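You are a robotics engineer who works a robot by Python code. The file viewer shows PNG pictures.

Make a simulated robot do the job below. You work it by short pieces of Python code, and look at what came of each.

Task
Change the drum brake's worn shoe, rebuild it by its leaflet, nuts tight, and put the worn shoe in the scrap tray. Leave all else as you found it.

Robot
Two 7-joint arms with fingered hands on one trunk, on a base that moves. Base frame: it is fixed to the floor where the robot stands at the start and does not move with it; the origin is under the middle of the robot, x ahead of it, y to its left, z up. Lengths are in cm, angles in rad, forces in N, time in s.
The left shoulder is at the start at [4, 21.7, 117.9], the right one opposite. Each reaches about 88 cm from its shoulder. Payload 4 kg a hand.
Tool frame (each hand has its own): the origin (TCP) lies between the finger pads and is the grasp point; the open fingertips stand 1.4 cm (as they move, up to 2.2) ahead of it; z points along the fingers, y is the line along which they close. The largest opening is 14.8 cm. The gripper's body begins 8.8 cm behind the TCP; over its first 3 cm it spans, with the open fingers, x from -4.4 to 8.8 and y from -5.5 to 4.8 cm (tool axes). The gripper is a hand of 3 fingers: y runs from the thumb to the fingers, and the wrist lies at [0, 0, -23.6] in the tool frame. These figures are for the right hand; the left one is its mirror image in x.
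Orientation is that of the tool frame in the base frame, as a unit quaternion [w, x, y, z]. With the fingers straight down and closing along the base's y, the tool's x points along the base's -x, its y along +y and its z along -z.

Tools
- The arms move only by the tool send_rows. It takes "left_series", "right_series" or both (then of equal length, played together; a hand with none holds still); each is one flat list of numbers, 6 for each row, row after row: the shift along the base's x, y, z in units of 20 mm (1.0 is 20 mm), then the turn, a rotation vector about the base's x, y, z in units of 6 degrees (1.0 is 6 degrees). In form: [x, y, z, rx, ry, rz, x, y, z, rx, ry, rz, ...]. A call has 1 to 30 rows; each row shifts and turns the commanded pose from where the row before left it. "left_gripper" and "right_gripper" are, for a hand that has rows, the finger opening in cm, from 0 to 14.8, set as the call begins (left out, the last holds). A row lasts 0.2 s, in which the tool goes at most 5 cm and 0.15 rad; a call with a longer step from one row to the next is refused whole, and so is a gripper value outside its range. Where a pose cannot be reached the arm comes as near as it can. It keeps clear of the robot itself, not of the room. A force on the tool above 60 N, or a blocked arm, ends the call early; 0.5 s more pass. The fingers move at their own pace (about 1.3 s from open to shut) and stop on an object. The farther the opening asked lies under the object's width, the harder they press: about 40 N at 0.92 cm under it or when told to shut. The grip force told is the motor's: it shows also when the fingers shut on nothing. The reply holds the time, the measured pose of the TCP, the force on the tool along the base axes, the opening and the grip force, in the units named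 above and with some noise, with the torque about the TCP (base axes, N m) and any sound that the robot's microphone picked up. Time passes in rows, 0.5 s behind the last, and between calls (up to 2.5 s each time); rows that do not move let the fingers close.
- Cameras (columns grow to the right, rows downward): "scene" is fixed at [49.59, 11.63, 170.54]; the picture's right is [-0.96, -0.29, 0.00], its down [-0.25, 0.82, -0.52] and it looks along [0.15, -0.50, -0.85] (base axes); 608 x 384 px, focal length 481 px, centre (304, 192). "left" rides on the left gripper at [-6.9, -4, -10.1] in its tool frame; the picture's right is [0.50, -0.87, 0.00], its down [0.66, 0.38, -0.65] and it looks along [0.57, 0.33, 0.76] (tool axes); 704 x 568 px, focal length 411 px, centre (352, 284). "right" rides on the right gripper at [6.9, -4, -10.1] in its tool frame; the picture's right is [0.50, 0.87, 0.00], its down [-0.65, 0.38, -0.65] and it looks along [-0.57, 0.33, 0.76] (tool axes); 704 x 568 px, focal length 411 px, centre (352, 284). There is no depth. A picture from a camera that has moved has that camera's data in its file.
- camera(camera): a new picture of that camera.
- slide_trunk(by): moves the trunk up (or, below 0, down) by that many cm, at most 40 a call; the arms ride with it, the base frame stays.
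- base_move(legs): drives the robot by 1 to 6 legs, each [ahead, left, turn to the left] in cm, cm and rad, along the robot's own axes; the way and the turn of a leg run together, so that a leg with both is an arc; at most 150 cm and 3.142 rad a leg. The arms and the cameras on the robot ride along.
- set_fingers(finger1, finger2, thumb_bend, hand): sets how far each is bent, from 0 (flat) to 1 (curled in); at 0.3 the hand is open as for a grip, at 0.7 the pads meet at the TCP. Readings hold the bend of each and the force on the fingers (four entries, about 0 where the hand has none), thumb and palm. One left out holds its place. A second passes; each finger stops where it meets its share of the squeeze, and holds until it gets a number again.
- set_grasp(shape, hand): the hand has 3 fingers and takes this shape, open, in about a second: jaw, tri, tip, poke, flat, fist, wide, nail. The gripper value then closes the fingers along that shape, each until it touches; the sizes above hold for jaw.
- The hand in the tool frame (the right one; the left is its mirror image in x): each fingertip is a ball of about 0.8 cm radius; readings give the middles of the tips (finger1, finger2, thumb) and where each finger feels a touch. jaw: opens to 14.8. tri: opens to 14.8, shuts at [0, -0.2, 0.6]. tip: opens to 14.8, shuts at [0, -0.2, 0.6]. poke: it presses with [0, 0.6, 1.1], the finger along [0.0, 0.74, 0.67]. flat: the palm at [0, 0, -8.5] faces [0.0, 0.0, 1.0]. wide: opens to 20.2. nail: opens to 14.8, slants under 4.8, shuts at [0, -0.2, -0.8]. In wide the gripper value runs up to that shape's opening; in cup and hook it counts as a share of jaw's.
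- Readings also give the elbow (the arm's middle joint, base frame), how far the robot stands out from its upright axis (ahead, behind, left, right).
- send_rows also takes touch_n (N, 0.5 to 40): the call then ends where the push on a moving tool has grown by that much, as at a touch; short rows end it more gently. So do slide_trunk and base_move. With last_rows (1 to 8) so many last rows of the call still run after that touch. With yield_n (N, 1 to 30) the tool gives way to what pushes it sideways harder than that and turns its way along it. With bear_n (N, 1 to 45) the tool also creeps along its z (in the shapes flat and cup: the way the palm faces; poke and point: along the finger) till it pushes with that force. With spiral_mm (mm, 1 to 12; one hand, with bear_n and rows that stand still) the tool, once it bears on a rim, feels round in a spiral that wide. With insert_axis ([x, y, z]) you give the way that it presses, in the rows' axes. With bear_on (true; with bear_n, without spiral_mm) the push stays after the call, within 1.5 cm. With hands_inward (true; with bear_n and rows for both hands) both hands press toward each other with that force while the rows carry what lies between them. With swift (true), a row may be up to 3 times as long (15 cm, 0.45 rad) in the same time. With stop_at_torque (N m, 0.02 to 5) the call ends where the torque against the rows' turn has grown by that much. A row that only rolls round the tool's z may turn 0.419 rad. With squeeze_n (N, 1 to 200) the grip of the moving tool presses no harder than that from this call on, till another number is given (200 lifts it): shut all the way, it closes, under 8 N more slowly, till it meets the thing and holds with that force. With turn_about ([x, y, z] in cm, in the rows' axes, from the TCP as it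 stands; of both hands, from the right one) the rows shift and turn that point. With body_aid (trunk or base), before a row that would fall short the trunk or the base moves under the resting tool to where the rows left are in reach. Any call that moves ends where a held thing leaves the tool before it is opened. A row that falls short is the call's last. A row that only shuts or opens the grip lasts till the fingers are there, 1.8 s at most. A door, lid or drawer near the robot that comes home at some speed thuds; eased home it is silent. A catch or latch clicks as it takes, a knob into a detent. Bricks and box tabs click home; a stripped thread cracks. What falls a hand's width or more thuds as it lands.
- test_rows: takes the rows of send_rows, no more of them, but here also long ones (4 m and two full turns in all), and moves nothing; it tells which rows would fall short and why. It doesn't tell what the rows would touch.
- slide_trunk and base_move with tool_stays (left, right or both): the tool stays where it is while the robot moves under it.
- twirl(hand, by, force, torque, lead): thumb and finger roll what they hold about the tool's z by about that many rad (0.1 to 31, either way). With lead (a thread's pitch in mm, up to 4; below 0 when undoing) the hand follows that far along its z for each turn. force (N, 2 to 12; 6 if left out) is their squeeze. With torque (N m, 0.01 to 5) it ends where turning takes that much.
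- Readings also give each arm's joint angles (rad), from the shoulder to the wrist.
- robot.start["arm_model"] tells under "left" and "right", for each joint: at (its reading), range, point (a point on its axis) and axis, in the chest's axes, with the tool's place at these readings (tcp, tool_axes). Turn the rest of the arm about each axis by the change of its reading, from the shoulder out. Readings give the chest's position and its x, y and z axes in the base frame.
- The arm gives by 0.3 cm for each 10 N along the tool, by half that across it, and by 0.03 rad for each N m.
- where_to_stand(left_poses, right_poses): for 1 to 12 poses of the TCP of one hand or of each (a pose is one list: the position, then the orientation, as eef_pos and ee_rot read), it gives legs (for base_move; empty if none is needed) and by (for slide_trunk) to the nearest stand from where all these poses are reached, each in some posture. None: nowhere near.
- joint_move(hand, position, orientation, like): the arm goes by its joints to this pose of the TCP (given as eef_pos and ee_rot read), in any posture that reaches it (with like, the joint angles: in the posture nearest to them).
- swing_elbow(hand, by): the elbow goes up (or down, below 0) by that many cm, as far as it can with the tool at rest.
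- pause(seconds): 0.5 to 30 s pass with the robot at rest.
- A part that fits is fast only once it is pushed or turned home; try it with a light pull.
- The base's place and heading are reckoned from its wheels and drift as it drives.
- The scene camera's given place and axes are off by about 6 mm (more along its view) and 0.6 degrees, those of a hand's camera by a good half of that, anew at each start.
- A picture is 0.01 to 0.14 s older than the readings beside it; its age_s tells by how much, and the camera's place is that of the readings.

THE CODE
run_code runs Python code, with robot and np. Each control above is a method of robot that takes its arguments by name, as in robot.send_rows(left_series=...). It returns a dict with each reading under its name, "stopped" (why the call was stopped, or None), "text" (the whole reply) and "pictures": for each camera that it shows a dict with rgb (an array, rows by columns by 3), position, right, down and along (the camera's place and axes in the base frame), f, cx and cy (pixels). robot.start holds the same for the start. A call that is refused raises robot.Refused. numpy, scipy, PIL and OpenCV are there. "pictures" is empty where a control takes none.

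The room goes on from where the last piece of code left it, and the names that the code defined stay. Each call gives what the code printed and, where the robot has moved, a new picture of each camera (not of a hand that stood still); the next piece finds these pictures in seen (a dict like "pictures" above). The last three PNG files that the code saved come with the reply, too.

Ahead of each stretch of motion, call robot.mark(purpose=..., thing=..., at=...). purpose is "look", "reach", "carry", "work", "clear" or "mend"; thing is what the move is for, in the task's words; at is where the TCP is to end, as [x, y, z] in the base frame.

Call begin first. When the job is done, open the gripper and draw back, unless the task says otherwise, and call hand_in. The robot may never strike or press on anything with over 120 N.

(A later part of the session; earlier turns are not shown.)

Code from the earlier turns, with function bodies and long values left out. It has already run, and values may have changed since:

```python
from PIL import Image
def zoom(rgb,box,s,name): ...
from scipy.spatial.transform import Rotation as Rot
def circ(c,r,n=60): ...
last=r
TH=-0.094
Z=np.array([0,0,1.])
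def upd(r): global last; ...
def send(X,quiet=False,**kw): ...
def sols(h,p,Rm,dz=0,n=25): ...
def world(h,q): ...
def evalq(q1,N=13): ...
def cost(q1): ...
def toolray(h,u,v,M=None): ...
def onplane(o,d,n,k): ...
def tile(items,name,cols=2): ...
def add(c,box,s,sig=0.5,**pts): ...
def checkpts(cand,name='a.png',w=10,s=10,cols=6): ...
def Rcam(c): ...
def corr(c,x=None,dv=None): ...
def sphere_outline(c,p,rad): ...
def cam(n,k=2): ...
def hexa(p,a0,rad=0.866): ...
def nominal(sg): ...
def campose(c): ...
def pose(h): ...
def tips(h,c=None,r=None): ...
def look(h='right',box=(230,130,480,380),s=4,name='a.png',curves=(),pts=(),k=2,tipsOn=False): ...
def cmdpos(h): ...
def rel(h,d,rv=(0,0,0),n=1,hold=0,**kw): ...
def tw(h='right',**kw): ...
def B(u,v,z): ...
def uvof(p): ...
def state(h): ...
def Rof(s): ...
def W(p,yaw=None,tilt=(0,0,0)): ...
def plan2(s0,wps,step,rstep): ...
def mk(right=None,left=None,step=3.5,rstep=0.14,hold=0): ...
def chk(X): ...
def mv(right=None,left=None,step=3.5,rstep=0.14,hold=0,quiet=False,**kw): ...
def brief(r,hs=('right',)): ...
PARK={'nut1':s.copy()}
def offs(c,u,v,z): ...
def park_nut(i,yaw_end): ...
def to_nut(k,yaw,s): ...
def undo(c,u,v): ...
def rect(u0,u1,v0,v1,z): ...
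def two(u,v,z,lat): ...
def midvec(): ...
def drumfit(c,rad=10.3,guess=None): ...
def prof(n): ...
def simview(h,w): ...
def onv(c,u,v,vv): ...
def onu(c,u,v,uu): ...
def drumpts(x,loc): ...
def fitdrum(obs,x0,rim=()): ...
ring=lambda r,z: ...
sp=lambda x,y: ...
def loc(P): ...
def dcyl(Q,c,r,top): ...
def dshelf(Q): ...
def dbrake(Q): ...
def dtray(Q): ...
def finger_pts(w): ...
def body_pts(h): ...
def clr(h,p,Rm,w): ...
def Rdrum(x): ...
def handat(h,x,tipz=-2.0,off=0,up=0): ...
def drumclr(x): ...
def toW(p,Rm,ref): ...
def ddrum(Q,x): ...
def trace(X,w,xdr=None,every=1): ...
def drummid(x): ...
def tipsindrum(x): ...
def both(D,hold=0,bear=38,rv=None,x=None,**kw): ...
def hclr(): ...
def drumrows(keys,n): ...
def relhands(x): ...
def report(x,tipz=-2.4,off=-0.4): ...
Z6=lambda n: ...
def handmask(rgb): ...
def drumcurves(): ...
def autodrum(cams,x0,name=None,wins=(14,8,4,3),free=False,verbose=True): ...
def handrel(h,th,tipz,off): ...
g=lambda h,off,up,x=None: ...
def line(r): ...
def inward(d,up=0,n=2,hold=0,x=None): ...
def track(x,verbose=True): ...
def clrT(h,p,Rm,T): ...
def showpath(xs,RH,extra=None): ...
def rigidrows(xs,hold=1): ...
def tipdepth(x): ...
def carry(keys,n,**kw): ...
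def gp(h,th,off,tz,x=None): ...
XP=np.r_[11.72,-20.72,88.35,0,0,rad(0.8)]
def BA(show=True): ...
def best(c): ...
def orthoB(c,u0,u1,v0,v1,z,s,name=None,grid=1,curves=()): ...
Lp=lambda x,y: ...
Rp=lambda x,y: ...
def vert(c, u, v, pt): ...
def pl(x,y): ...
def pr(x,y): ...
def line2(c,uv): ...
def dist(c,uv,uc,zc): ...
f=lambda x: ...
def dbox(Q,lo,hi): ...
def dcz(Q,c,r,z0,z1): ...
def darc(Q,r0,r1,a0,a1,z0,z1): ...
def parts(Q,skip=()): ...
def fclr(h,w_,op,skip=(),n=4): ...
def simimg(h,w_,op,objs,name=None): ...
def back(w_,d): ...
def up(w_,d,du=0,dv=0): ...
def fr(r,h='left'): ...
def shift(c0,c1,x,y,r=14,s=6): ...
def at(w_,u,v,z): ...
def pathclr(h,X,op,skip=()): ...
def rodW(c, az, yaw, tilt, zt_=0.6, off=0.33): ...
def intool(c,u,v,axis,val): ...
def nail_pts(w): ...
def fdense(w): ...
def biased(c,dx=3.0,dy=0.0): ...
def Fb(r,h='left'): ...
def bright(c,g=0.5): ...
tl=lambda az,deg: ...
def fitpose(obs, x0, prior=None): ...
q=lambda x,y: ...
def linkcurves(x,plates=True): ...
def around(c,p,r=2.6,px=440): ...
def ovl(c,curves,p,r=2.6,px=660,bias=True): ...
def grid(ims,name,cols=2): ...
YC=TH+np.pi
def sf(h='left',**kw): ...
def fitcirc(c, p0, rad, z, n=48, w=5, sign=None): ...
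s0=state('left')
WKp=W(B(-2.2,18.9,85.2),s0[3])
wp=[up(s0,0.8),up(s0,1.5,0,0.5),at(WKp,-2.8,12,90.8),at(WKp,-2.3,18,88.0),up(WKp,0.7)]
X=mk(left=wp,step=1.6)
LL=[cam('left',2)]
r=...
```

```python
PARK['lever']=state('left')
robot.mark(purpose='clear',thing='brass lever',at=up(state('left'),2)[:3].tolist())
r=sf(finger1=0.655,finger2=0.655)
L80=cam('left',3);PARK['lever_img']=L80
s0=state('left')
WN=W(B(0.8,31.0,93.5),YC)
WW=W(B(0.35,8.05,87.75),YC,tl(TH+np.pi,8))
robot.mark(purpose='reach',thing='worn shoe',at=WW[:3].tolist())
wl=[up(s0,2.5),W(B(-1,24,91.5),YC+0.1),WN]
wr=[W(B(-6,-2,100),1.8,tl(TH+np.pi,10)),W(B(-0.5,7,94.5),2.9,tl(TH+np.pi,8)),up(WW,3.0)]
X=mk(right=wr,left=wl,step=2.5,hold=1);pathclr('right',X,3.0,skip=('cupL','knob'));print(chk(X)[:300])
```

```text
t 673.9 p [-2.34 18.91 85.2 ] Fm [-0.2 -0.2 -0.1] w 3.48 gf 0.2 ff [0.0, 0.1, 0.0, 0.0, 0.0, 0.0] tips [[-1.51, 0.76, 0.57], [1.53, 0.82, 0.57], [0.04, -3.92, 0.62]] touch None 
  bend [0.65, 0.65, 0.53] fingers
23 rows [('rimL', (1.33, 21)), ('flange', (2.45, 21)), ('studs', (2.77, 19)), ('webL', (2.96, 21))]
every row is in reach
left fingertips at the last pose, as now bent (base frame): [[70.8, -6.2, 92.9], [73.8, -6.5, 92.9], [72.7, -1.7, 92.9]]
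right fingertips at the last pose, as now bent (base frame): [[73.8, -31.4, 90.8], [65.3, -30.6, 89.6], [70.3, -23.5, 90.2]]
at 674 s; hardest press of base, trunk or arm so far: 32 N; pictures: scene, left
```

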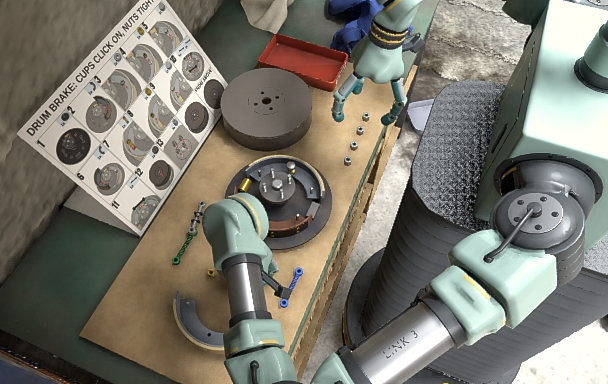

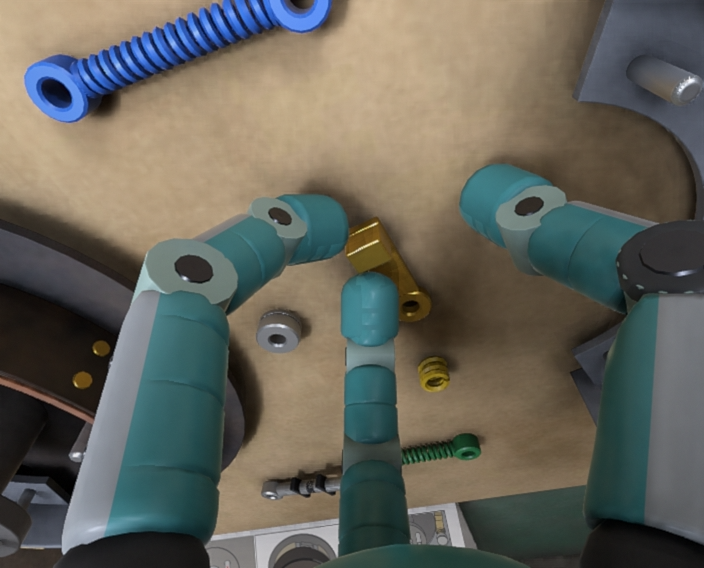

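```python
r=send(X,True,right_gripper=2.6);fr(r,'right');fr(r,'left');print(uvof(r['right_elbow']),uvof(r['left_elbow']))
R81=cam('right',6);L81=cam('left',6)
orthoB(corr(R81),-10,10,0,11,88.05,60,'a.png',curves=[circ(t,0.8) for t in tips('right',R81)]+[circ(B(0,0,88),8.4)])
print(uvof(campose(R81)[0]))
```

```text
t 679.5 p [ 0.35  7.99 90.73] Fm [0.6 0.7 0.4] w 2.5 gf 0.0 ff [0.0, 0.0, 0.0, 0.0, 0.1, 0.0] tips [[1.85, 1.02, 0.6], [-1.81, 0.97, 0.61], [0.05, -2.08, 0.62]] touch None 
t 679.5 p [ 0.92 31.12 93.45] Fm [ 0.6 -0.6 -0.5] w 3.51 gf 0.1 ff [0.0, 0.1, 0.0, 0.0, 0.1, 0.0] tips [[-1.36, 0.86, 0.59], [1.53, 0.82, 0.57], [0.04, -3.92, 0.62]] touch None 
[ -7.42 -18.54 123.47] [-24.2  43.6 115.7]
[ 0.37  8.02 90.74]
at 680 s; hardest press of base, trunk or arm so far: 32 N; pictures: scene, right, left, a.png
```

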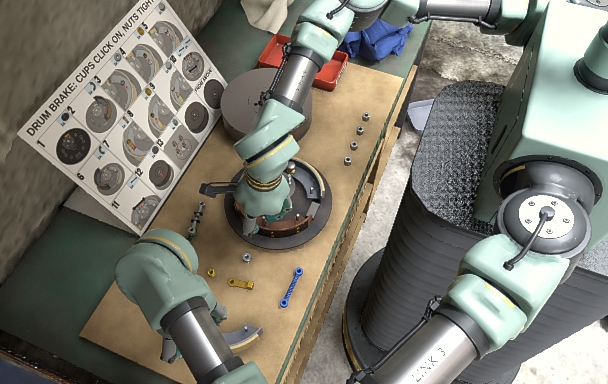

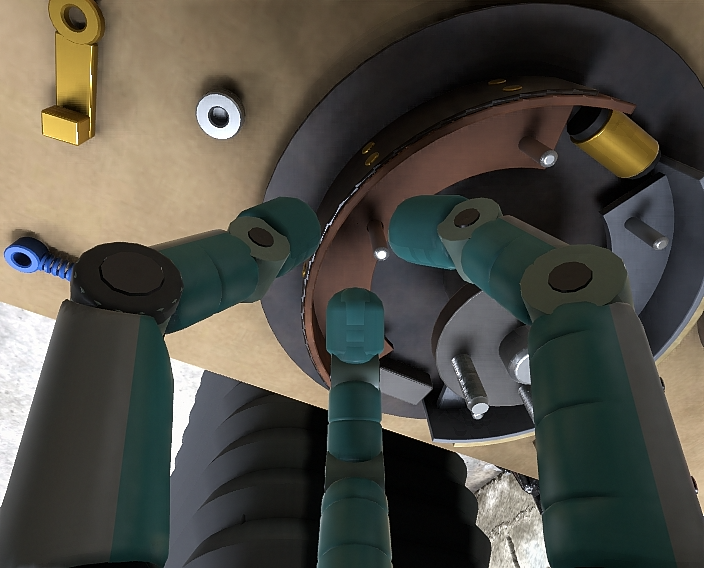

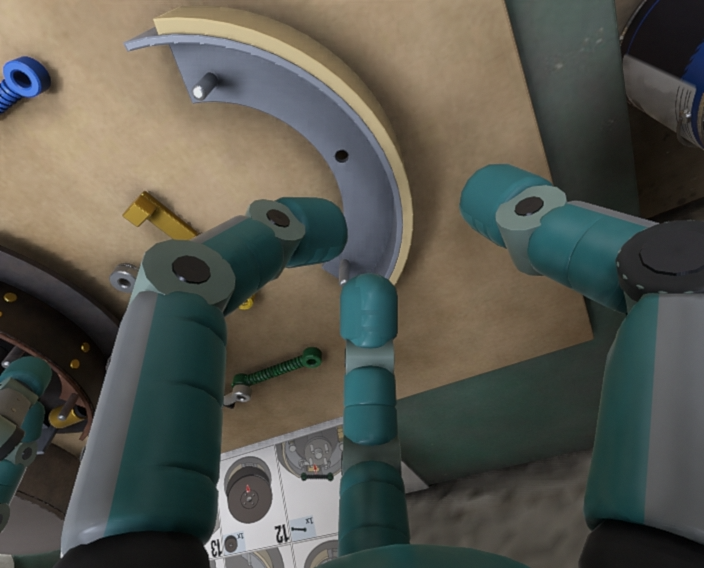

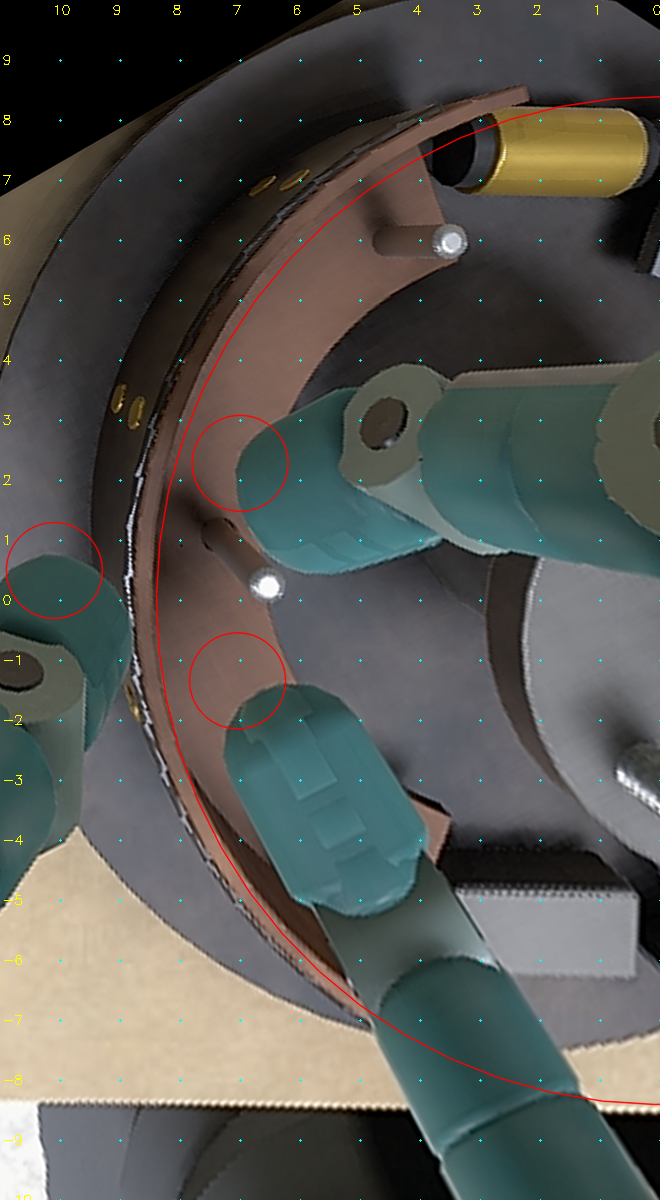

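```python
WW=W(B(0.25,8.1,87.6),YC,tl(TH+np.pi,8))
r=mv(right=[up(WW,0.9),WW],step=0.8,hold=1,touch_n=3,quiet=True);fr(r,'right')
r=rel('right',0.12*Z,hold=4,right_gripper=0,squeeze_n=35,quiet=True);fr(r,'right')
R82=cam('right',4)
zoom(bright(R82,0.7)['rgb'],(220,60,660,400),3,'a.png')
```

```text
t 681.3 p [ 0.26  8.02 87.69] Fm [-0.8 -0.1  0. ] w 2.5 gf 0.0 ff [0.0, 0.0, 0.0, 0.0, 0.1, 0.0] tips [[1.85, 1.02, 0.6], [-1.81, 0.97, 0.61], [0.05, -2.08, 0.62]] touch None 
t 683.4 p [ 0.37  8.05 87.53] Fm [ 0.3  0.4 -0. ] w 0.89 gf 34.9 ff [0.0, 0.1, 0.0, 0.1, 30.7, 0.0] tips [[0.44, 0.25, 0.41], [-0.48, 0.23, 0.37], [0.02, -1.18, 0.37]] touch [None, None, [-0.04, -0.84, 0.34]]
at 683 s; hardest press of base, trunk or arm so far: 32 N; pictures: scene, right, a.png
```

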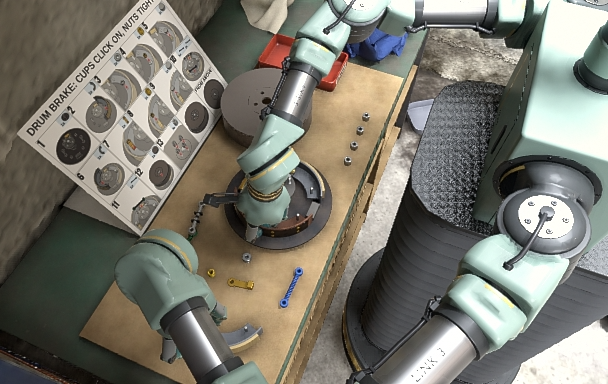

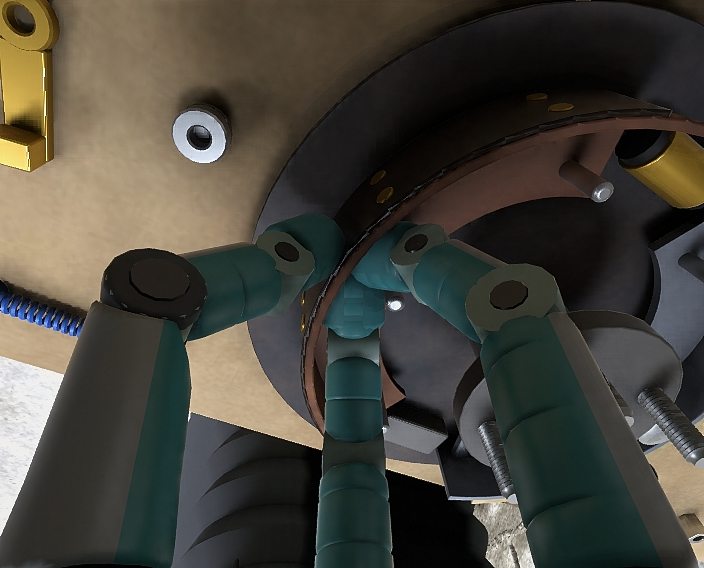

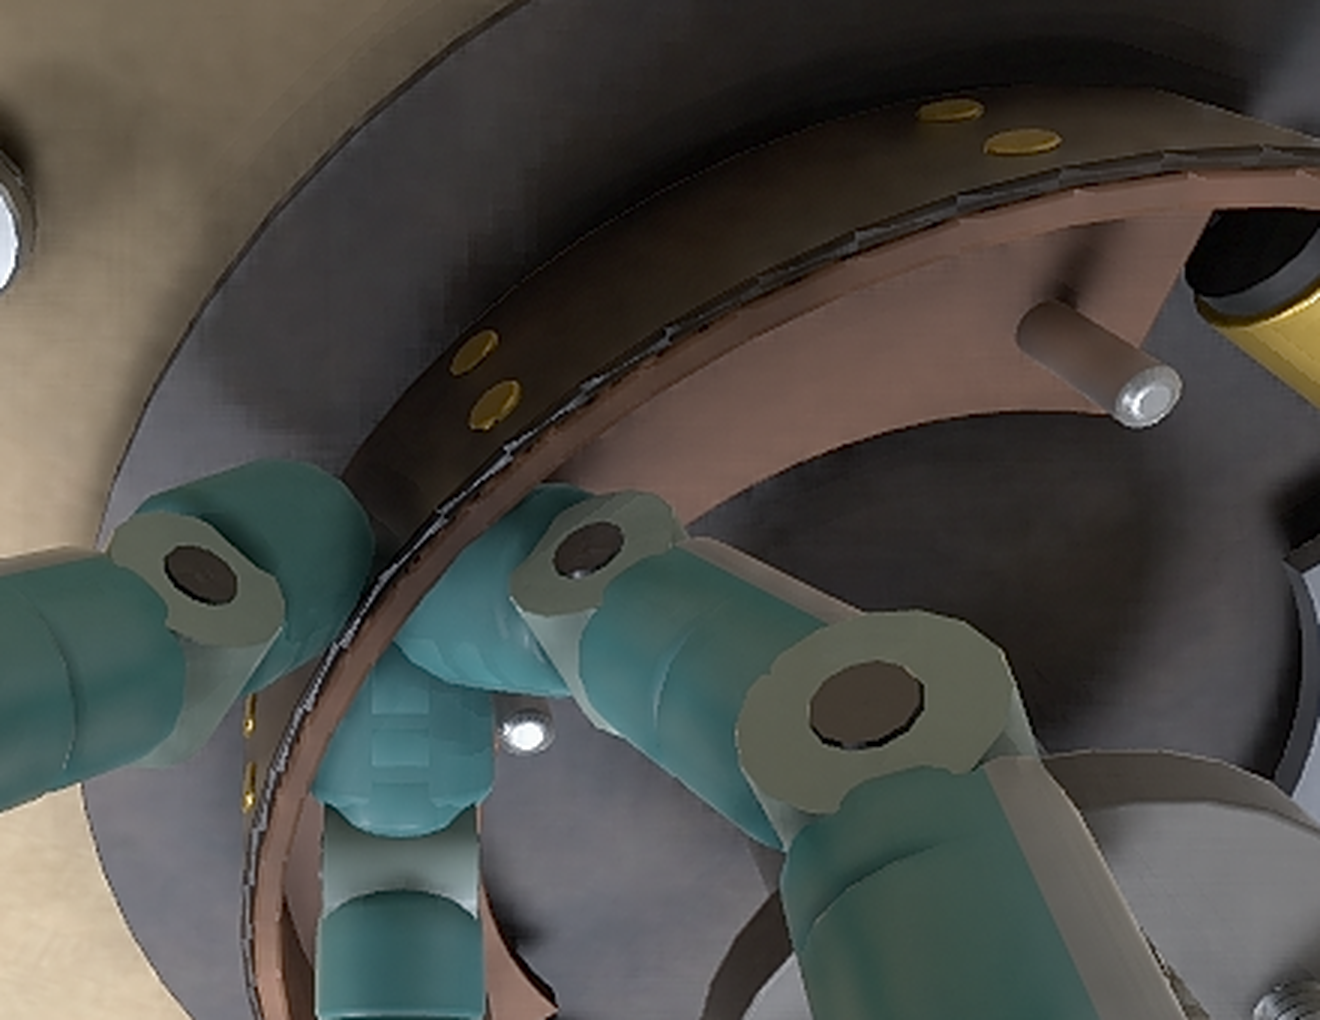

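```python
import inspect
print(state('right'),state('left'))
```

```text
[ 69.63 -28.36  87.68   3.05  -0.01  -0.14  -0.  ] [72.32 -5.57 93.5   3.04 -0.   -0.   -0.  ]
at 683 s; hardest press of base, trunk or arm so far: 32 N; pictures: scene
```

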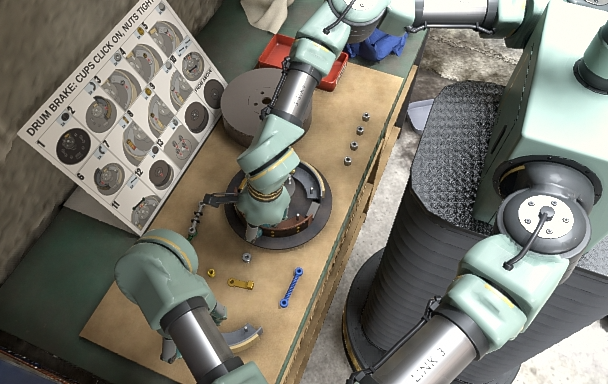

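```python
print(PARK)
R83=cam('right');L83=cam('left')
Image.fromarray(np.asarray(bright(R83,0.7)['rgb']).astype(np.uint8)).resize((1056,852),Image.LANCZOS).save('a.png')
Image.fromarray(np.asarray(bright(L83,0.7)['rgb']).astype(np.uint8)).resize((1056,852),Image.LANCZOS).save('b.png')
fr(last,'right');fr(last,'left')
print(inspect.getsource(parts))
```

```text
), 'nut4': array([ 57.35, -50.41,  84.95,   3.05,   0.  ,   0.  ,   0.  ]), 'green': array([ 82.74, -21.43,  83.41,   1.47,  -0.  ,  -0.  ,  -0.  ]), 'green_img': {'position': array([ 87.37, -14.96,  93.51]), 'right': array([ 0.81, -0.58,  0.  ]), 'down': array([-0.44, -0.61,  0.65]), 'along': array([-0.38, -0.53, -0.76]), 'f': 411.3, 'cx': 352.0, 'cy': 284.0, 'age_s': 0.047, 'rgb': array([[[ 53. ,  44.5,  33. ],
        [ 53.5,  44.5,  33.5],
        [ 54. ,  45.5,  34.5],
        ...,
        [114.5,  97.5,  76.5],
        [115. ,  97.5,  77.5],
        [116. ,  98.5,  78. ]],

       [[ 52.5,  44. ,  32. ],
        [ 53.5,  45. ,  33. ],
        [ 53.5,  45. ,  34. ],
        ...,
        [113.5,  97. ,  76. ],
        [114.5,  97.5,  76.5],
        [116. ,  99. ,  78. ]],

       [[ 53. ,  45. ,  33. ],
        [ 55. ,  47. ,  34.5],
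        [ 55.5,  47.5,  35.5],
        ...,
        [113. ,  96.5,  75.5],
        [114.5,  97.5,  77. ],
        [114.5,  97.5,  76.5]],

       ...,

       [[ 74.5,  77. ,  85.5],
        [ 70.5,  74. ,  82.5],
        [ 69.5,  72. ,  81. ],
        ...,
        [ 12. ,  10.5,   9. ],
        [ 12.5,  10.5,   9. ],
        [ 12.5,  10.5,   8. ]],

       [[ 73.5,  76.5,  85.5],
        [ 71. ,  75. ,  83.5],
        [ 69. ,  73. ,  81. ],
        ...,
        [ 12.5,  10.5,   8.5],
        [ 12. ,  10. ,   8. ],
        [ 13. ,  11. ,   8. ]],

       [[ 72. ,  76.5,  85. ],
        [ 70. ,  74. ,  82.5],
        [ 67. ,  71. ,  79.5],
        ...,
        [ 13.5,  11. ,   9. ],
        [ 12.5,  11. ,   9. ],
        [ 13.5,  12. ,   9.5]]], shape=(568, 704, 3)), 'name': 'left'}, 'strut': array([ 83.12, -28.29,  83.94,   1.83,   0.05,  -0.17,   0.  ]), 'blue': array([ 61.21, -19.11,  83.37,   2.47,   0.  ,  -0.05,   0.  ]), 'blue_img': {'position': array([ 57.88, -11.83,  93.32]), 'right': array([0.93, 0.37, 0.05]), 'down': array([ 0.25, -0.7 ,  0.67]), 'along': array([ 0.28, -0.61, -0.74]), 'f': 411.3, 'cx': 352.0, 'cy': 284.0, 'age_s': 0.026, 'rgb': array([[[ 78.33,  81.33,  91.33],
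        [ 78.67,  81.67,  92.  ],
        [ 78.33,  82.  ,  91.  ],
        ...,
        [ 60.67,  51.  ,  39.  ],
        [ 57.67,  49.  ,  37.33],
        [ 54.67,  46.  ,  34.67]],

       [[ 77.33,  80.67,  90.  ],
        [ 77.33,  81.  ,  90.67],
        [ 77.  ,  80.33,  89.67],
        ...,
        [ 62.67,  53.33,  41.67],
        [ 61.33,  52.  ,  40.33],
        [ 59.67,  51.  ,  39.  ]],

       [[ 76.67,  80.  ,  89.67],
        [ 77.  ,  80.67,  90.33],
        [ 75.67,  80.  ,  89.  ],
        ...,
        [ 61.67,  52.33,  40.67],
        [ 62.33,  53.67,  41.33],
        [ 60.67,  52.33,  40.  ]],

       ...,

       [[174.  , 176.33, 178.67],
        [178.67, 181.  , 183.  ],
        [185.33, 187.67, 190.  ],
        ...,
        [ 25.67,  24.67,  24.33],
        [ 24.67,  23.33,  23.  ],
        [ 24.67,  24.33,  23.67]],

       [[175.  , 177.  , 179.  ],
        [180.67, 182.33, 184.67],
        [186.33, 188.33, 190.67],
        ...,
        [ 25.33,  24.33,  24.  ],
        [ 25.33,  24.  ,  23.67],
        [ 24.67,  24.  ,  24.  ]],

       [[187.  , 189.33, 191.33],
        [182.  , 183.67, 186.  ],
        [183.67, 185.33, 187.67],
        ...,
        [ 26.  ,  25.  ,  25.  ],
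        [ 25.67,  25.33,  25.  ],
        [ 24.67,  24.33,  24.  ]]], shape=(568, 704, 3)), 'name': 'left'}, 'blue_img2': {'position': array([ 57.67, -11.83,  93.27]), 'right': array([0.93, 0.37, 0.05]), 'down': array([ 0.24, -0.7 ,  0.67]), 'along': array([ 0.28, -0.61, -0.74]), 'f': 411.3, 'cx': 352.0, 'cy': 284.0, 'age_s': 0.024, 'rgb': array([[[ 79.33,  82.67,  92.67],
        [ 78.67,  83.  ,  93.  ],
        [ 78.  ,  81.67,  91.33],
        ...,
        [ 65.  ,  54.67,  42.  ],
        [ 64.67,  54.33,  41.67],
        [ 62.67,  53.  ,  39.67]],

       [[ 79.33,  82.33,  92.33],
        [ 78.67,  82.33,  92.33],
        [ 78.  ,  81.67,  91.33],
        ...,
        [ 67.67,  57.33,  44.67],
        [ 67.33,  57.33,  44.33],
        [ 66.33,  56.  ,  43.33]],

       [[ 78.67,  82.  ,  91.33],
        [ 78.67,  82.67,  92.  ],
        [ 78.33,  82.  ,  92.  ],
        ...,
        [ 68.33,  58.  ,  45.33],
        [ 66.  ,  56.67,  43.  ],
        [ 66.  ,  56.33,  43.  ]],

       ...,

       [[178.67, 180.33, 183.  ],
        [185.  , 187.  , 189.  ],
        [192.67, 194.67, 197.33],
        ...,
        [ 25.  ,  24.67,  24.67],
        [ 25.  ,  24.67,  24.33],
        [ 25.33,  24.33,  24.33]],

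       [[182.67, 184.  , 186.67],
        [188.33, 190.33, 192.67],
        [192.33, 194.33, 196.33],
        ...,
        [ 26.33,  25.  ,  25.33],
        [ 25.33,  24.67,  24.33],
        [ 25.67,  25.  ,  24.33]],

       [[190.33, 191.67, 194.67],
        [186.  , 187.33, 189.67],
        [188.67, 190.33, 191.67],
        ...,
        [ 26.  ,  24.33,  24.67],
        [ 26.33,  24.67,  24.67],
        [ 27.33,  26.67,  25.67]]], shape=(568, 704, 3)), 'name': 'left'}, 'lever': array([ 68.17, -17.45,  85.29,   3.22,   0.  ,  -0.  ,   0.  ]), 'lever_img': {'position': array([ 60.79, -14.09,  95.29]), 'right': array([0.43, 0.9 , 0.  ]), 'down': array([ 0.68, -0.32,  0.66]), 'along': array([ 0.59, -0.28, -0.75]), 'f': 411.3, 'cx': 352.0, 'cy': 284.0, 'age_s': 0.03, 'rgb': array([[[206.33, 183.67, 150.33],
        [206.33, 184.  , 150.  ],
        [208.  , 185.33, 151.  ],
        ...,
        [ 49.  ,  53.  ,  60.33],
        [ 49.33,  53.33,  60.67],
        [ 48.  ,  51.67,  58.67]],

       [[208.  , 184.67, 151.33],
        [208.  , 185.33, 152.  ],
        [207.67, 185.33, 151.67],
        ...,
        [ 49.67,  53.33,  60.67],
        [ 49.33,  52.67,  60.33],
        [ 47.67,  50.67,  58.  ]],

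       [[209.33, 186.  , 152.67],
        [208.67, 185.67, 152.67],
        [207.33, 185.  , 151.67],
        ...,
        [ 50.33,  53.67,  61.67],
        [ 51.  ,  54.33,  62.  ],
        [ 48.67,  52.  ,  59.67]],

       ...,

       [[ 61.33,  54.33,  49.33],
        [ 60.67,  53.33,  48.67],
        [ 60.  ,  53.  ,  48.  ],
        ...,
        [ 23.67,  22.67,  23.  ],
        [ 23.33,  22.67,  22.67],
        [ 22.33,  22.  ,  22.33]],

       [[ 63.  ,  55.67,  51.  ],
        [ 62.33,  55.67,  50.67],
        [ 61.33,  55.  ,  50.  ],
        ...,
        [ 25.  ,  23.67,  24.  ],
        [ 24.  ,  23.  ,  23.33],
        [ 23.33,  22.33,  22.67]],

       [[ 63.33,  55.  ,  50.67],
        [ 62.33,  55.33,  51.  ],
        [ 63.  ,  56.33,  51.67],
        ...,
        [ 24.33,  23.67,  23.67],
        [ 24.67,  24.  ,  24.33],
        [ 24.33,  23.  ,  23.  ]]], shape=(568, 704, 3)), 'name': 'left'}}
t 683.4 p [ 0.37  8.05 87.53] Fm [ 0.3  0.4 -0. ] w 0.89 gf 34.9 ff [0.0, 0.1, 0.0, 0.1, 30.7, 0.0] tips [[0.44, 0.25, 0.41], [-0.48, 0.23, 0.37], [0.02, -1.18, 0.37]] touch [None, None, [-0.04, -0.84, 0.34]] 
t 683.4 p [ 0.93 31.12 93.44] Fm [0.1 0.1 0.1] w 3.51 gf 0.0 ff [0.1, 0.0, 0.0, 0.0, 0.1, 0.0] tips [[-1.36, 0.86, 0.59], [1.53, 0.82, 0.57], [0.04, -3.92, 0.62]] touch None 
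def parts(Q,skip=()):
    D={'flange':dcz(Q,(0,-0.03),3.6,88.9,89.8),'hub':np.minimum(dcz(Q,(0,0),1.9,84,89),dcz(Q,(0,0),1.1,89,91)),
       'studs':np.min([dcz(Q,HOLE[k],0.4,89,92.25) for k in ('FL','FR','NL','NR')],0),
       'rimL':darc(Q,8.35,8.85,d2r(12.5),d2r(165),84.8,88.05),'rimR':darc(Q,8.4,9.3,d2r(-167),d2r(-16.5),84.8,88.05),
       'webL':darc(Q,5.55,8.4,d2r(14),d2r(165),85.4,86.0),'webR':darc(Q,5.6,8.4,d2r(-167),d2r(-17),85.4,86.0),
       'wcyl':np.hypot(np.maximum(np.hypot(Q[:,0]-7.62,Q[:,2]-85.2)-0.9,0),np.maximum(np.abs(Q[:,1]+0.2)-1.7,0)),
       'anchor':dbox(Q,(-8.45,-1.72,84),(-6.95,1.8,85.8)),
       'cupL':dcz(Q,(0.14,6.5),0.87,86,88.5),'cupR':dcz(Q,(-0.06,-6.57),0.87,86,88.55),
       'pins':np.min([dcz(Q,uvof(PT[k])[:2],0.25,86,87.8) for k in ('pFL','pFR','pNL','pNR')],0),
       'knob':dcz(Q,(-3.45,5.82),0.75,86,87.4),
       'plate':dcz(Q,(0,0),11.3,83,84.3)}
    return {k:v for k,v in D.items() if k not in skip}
at 683 s; hardest press of base, trunk or arm so far: 32 N; pictures: a.png, b.png
```

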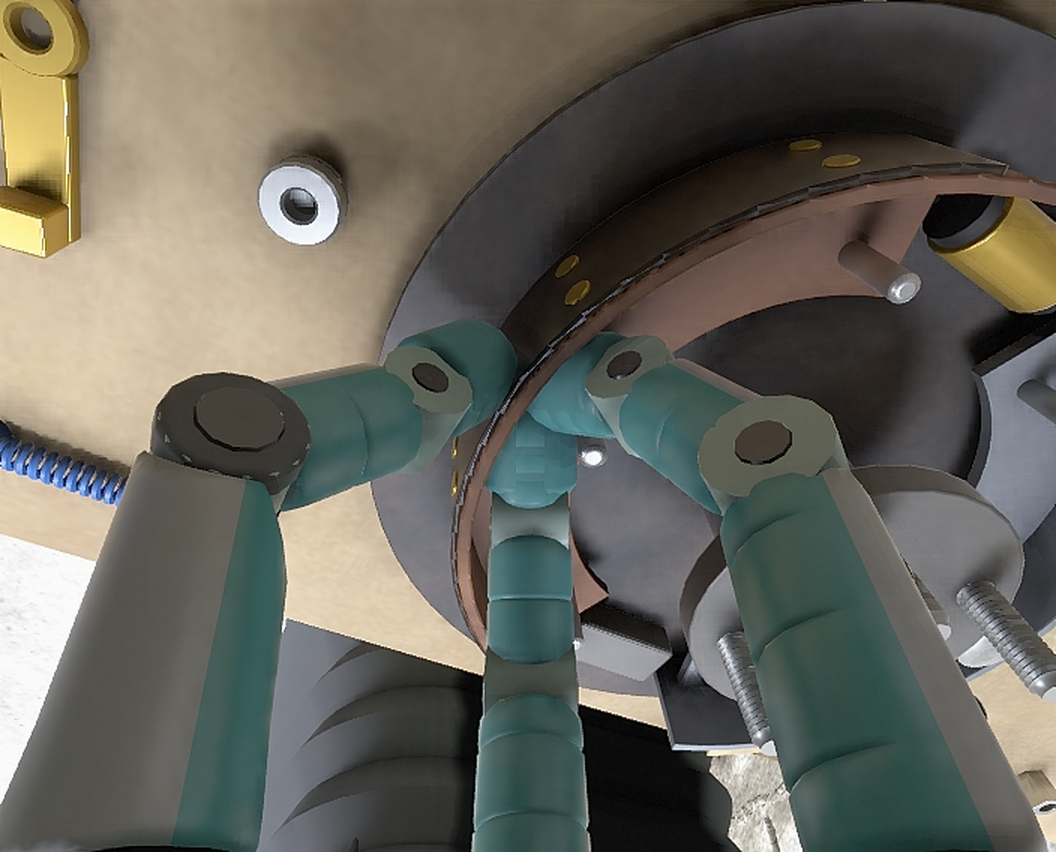

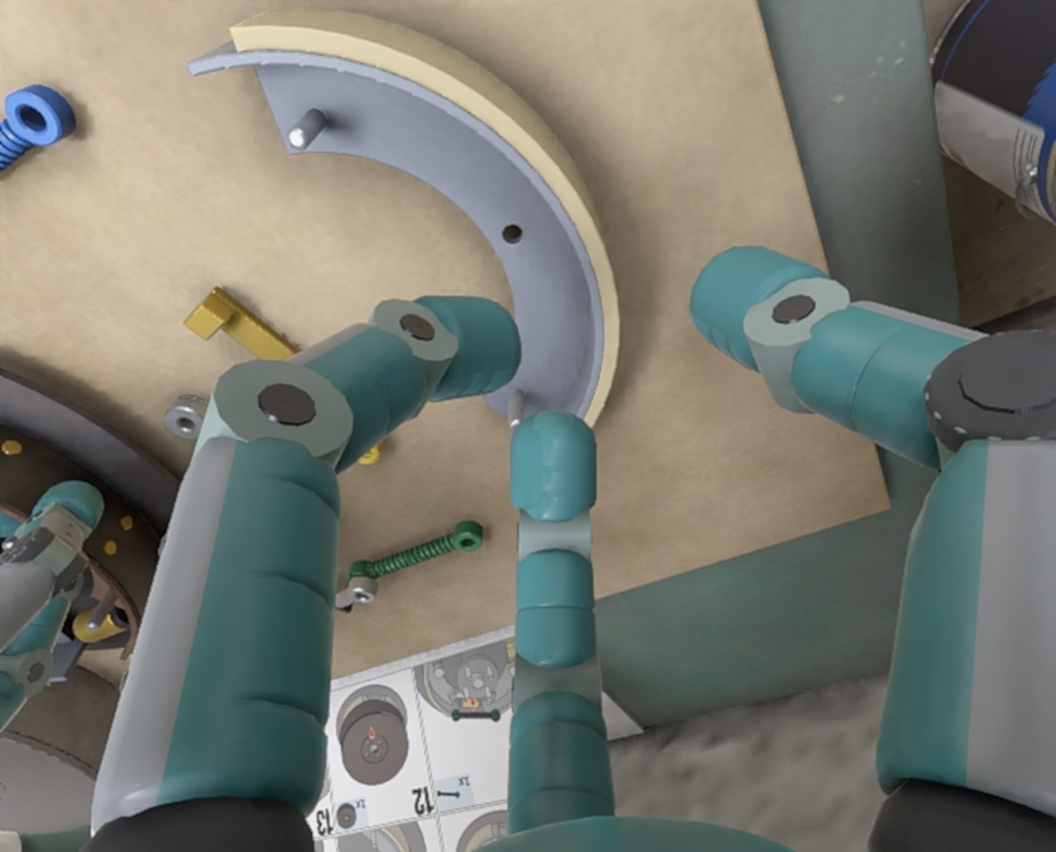

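```python
robot.mark(purpose='carry',thing='worn shoe',at=[float(a) for a in B(10.3,-35.8,88)])
r=rel('right',Z*1.6,n=4,hold=2,quiet=True,touch_n=12);fr(r,'right');print(r['right_torque'] if 'right_torque' in r else [k for k in r.keys()])
R84=cam('right');S84=cam('scene')
tile([(bright(R83,0.7),(230,40,704,460),1.6),(bright(R84,0.7),(230,40,704,460),1.6)],'a.png')
```

```text
t 685.0 p [ 0.3   8.12 89.26] Fm [ 0.3 -0.2 -2.2] w 0.88 gf 35.4 ff [0.1, 0.0, 0.0, 0.0, 30.8, 0.1] tips [[0.44, 0.25, 0.41], [-0.49, 0.32, 0.39], [0.02, -1.18, 0.37]] touch [None, None, [0.0, -0.84, 0.38]] 
['stopped', 'text', 'time_s', 'left_eef_pos', 'left_ee_rot', 'left_force', 'left_mean force', 'left_wrist_torque', 'left_grip_width', 'left_gripper_force', 'left_shape', 'left_bend', 'left_finger forces', 'left_fingertips', 'left_joint angles', 'left_elbow', 'right_eef_pos', 'right_ee_rot', 'right_force', 'right_mean force', 'right_wrist_torque', 'right_grip_width', 'right_gripper_force', 'right_shape', 'right_bend', 'right_finger forces', 'right_fingertips', 'right_touch', 'right_joint angles', 'right_elbow', "right joints allow a turn about the tool's z of", 'trunk travel left (down, up)', 'robot x, y, heading', 'stands out', 'chest position', 'chest axes', 'hardest press of base, trunk or arm so far', 'stops so far', 'pictures']
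at 685 s; hardest press of base, trunk or arm so far: 32 N; pictures: scene, right, a.png
```

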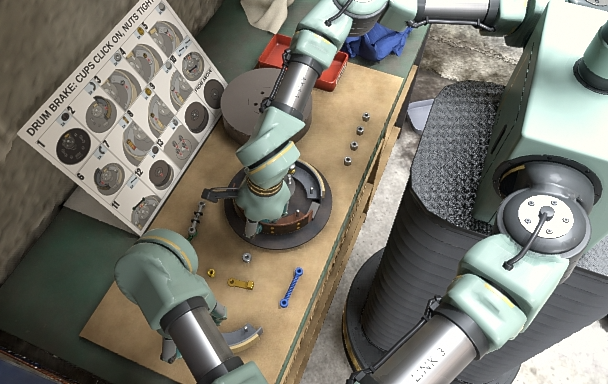

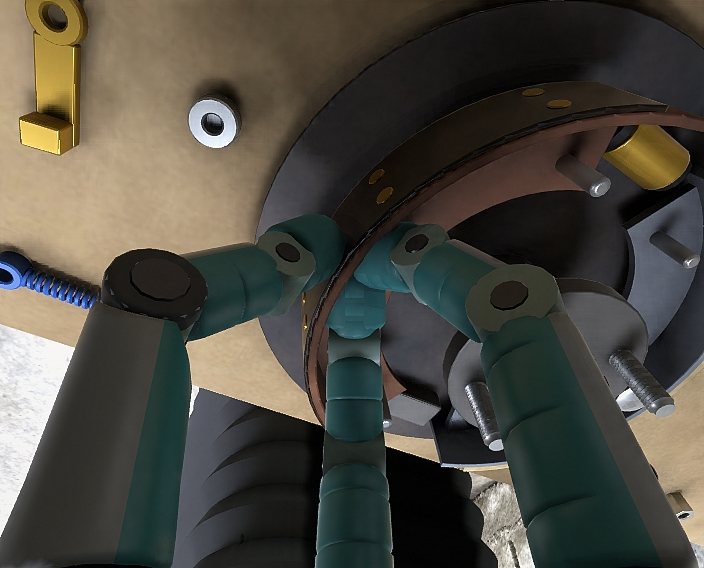

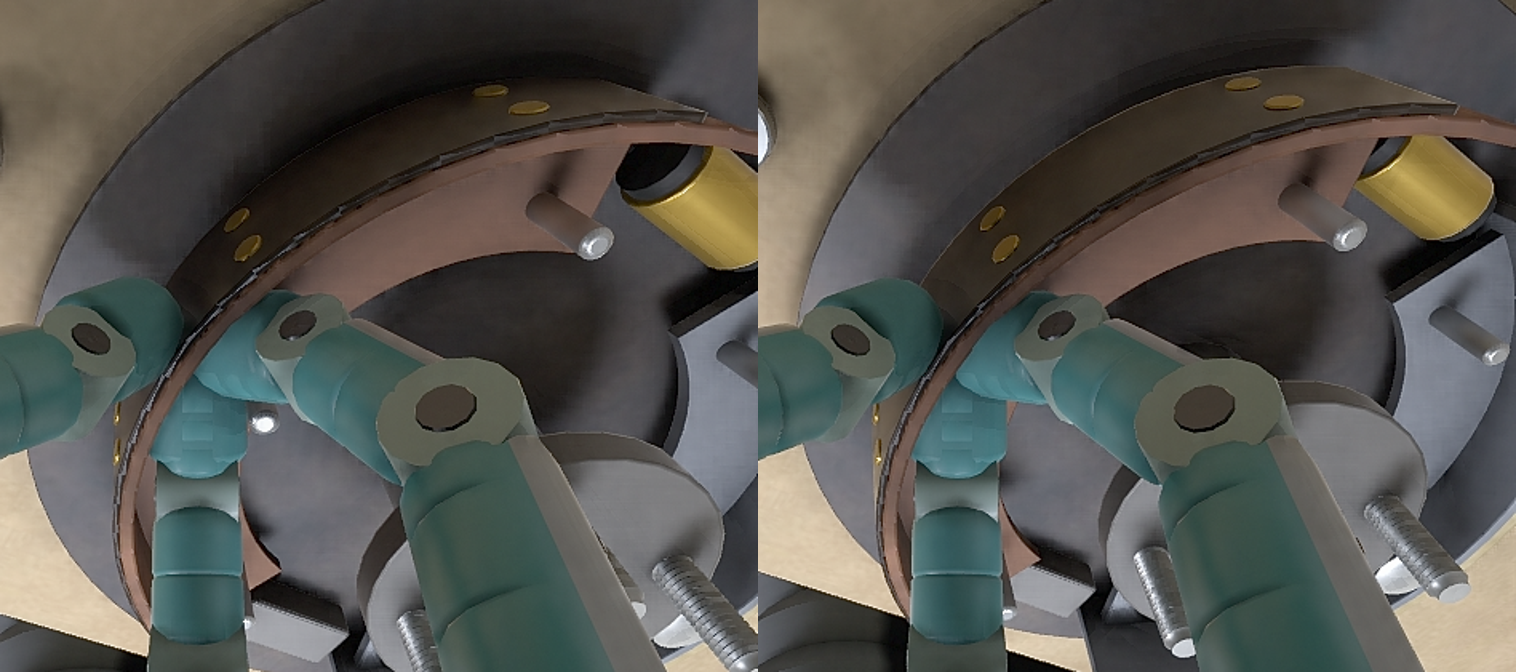

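```python
s=state('right');azm=TH+np.pi
keys=[up(s,2.6),W(B(0.6,6.5,97.3),3.047,tl(azm,8)),W(B(2,-7,97.6),3.047,tl(azm,10)),W(B(4.5,-19,96.8),3.047,tl(azm,17)),W(B(9,-31,94.8),3.047,tl(azm,22)),W(B(10.2,-35.8,93.8),3.047,tl(azm,22))]
X=mk(right=keys,step=2.5,rstep=0.1);print(chk(X));pathclr('right',X,0.9,skip=('cupL','knob','rimL','webL','pins'))
# shoe point cloud in the tool frame (from the seated pose)
a=np.radians(np.linspace(12.5,165,40));P0=np.r_[[B(r_*np.cos(t),r_*np.sin(t),z) for t in a for r_,z in ((8.85,84.8),(8.85,88.05),(5.7,85.4))]]
p0,R0=campose(R83);SH=(P0-p0)@R0
p=s[:3].copy();Rm=Rof(s)
for i,a_ in enumerate(X['right']):
    p=p+a_[:3]*2;Rm=Rot.from_rotvec(a_[3:]*np.radians(6)).as_matrix()@Rm
    Q=loc(p+SH@Rm.T);Q[:,2]-=0.8;D=parts(Q,('cupL','knob','rimL','webL','pins','wcyl','anchor'));D['drum']=ddrum(Q,XP);D['tray']=dtray(Q)
    k=min(D,key=lambda k:D[k].min());print(i,uvof(p).round(1),k,D[k].min().round(1),'wrist',uvof(p-23.6*Rm[:,2]).round(1))
```

```text
every row is in reach
right fingertips at the last pose, as now bent (base frame): [[75.9, -73.4, 93.6], [75.1, -73.3, 93.3], [75.7, -71.9, 93.5]]
24 rows [('flange', (2.61, 0)), ('shelf', (2.64, 23)), ('studs', (3.22, 0)), ('plate', (3.46, 0))]
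0 [ 0.2  8.1 89.8] plate 1.9 wrist [ -3.    8.1 113.2]
1 [ 0.2  8.1 91. ] flange 2.2 wrist [ -3.    8.1 114.4]
2 [ 0.3  8.  93.2] flange 2.0 wrist [ -3.    8.  116.6]
3 [ 0.5  7.3 96.1] studs 2.1 wrist [ -2.8   7.3 119.5]
4 [ 0.6  6.3 97.3] studs 2.3 wrist [ -2.7   6.3 120.7]
5 [ 0.8  4.7 97.4] studs 2.2 wrist [ -2.6   4.7 120.8]
6 [ 1.   2.4 97.5] studs 1.7 wrist [ -2.4   2.4 120.8]
7 [ 1.3 -0.3 97.6] studs 2.0 wrist [ -2.3  -0.3 120.9]
8 [ 1.6 -3.1 97.6] studs 1.8 wrist [ -2.2  -3.1 120.9]
9 [ 1.9 -5.8 97.6] studs 3.3 wrist [ -2.1  -5.8 120.9]
10 [ 2.2 -8.2 97.6] cupR 5.4 wrist [ -2.1  -8.2 120.8]
11 [  2.5 -10.6  97.5] rimR 5.8 wrist [ -2.2 -10.6 120.6]
12 [  3.  -13.   97.3] drum 5.6 wrist [ -2.3 -13.  120.3]
13 [  3.6 -15.3  97.1] drum 5.1 wrist [ -2.4 -15.3 120. ]
14 [  4.2 -17.6  96.9] drum 4.6 wrist [ -2.5 -17.6 119.6]
15 [  4.8 -19.9  96.7] drum 4.1 wrist [ -2.3 -19.9 119.2]
16 [  5.5 -22.2  96.4] drum 3.6 wrist [ -2.  -22.2 118.8]
17 [  6.4 -24.4  96.1] drum 3.1 wrist [ -1.6 -24.4 118.2]
18 [  7.4 -26.6  95.7] drum 2.7 wrist [ -1.1 -26.6 117.7]
19 [  8.3 -28.8  95.2] drum 2.4 wrist [ -0.5 -28.8 117.2]
20 [  9.  -31.   94.8] drum 2.4 wrist [  0.2 -31.  116.7]
21 [  9.6 -33.3  94.3] tray 2.3 wrist [  0.8 -33.3 116.2]
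22 [ 10. -35.  94.] tray 2.0 wrist [  1.2 -35.  115.9]
23 [ 10.2 -35.8  93.8] tray 1.8 wrist [  1.4 -35.8 115.7]
at 685 s; hardest press of base, trunk or arm so far: 32 N; pictures: scene
```

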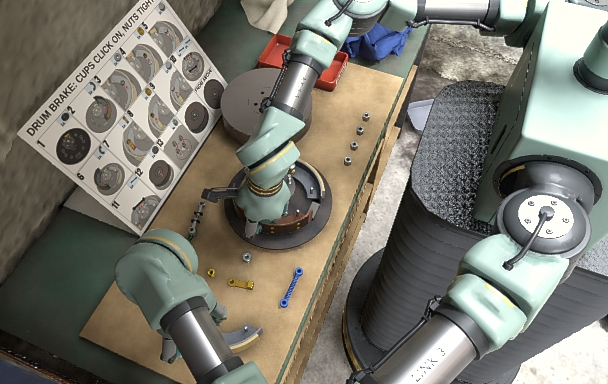

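```python
r=mv(right=[up(s,1.8)],step=0.7,quiet=True,touch_n=10);fr(r,'right')
r=mv(right=[keys[1]],step=1.8,hold=1,quiet=True);fr(r,'right');print(r['right_wrist_torque'])
R85=cam('right');S85=cam('scene')
```

```text
t 686.3 p [ 0.25  8.15 91.12] Fm [-0.2  0.6 -2.8] w 0.88 gf 35.4 ff [0.1, 0.0, 0.1, 0.1, 31.0, 0.0] tips [[0.44, 0.25, 0.41], [-0.49, 0.32, 0.39], [0.02, -1.18, 0.37]] touch [None, None, [-0.02, -0.71, 0.39]] 
t 687.8 p [ 0.63  6.6  97.39] Fm [ 0.5  0.7 -1.6] w 0.88 gf 34.7 ff [0.0, 0.1, 0.0, 0.1, 31.0, 0.0] tips [[0.44, 0.25, 0.41], [-0.49, 0.32, 0.39], [0.02, -1.18, 0.37]] touch [None, None, [0.01, -0.72, 0.47]] 
[0.05, 0.02, 0.0]
at 688 s; hardest press of base, trunk or arm so far: 32 N; pictures: scene, right
```

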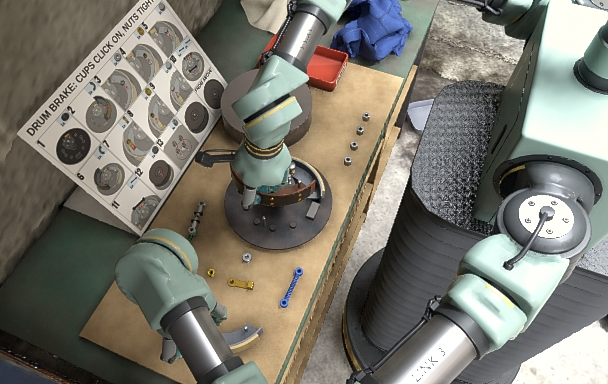

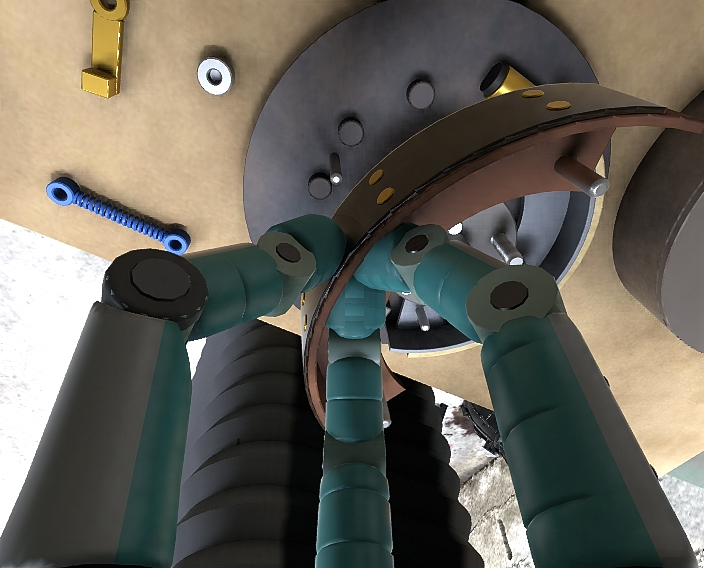

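```python
r=mv(right=keys[2:4],step=2.5,rstep=0.1,quiet=True);fr(r,'right');R86=cam('right',1);S86=cam('scene')
r=mv(right=keys[4:],step=2.2,rstep=0.1,hold=1,quiet=True);fr(r,'right');print(uvof(r['right_elbow']))
R87=cam('right');S87=cam('scene')
Image.fromarray(np.asarray(bright(R87,0.7)['rgb']).astype(np.uint8)).resize((1056,852),Image.LANCZOS).save('a.png')
Image.fromarray(np.asarray(bright(R86,0.7)['rgb']).astype(np.uint8)).resize((1056,852),Image.LANCZOS).save('b.png')
```

```text
t 690.8 p [  4.55 -19.    96.85] Fm [-0.3 -0.3 -3.2] w 0.88 gf 34.8 ff [0.1, 0.1, 0.0, 0.0, 31.1, 0.0] tips [[0.42, 0.32, 0.42], [-0.49, 0.32, 0.39], [0.02, -1.18, 0.37]] touch [None, None, [-0.05, -0.73, 0.35]] 
t 694.5 p [ 10.17 -35.8   93.91] Fm [-0.2  0.3 -2.2] w 0.88 gf 35.2 ff [0.0, 0.1, 0.0, 0.0, 31.0, 0.1] tips [[0.42, 0.32, 0.42], [-0.49, 0.32, 0.39], [0.02, -1.18, 0.37]] touch [None, None, [-0.17, -0.65, 0.39]] 
[-14.78 -56.56 126.26]
at 695 s; hardest press of base, trunk or arm so far: 32 N; pictures: scene, right, a.png, b.png
```

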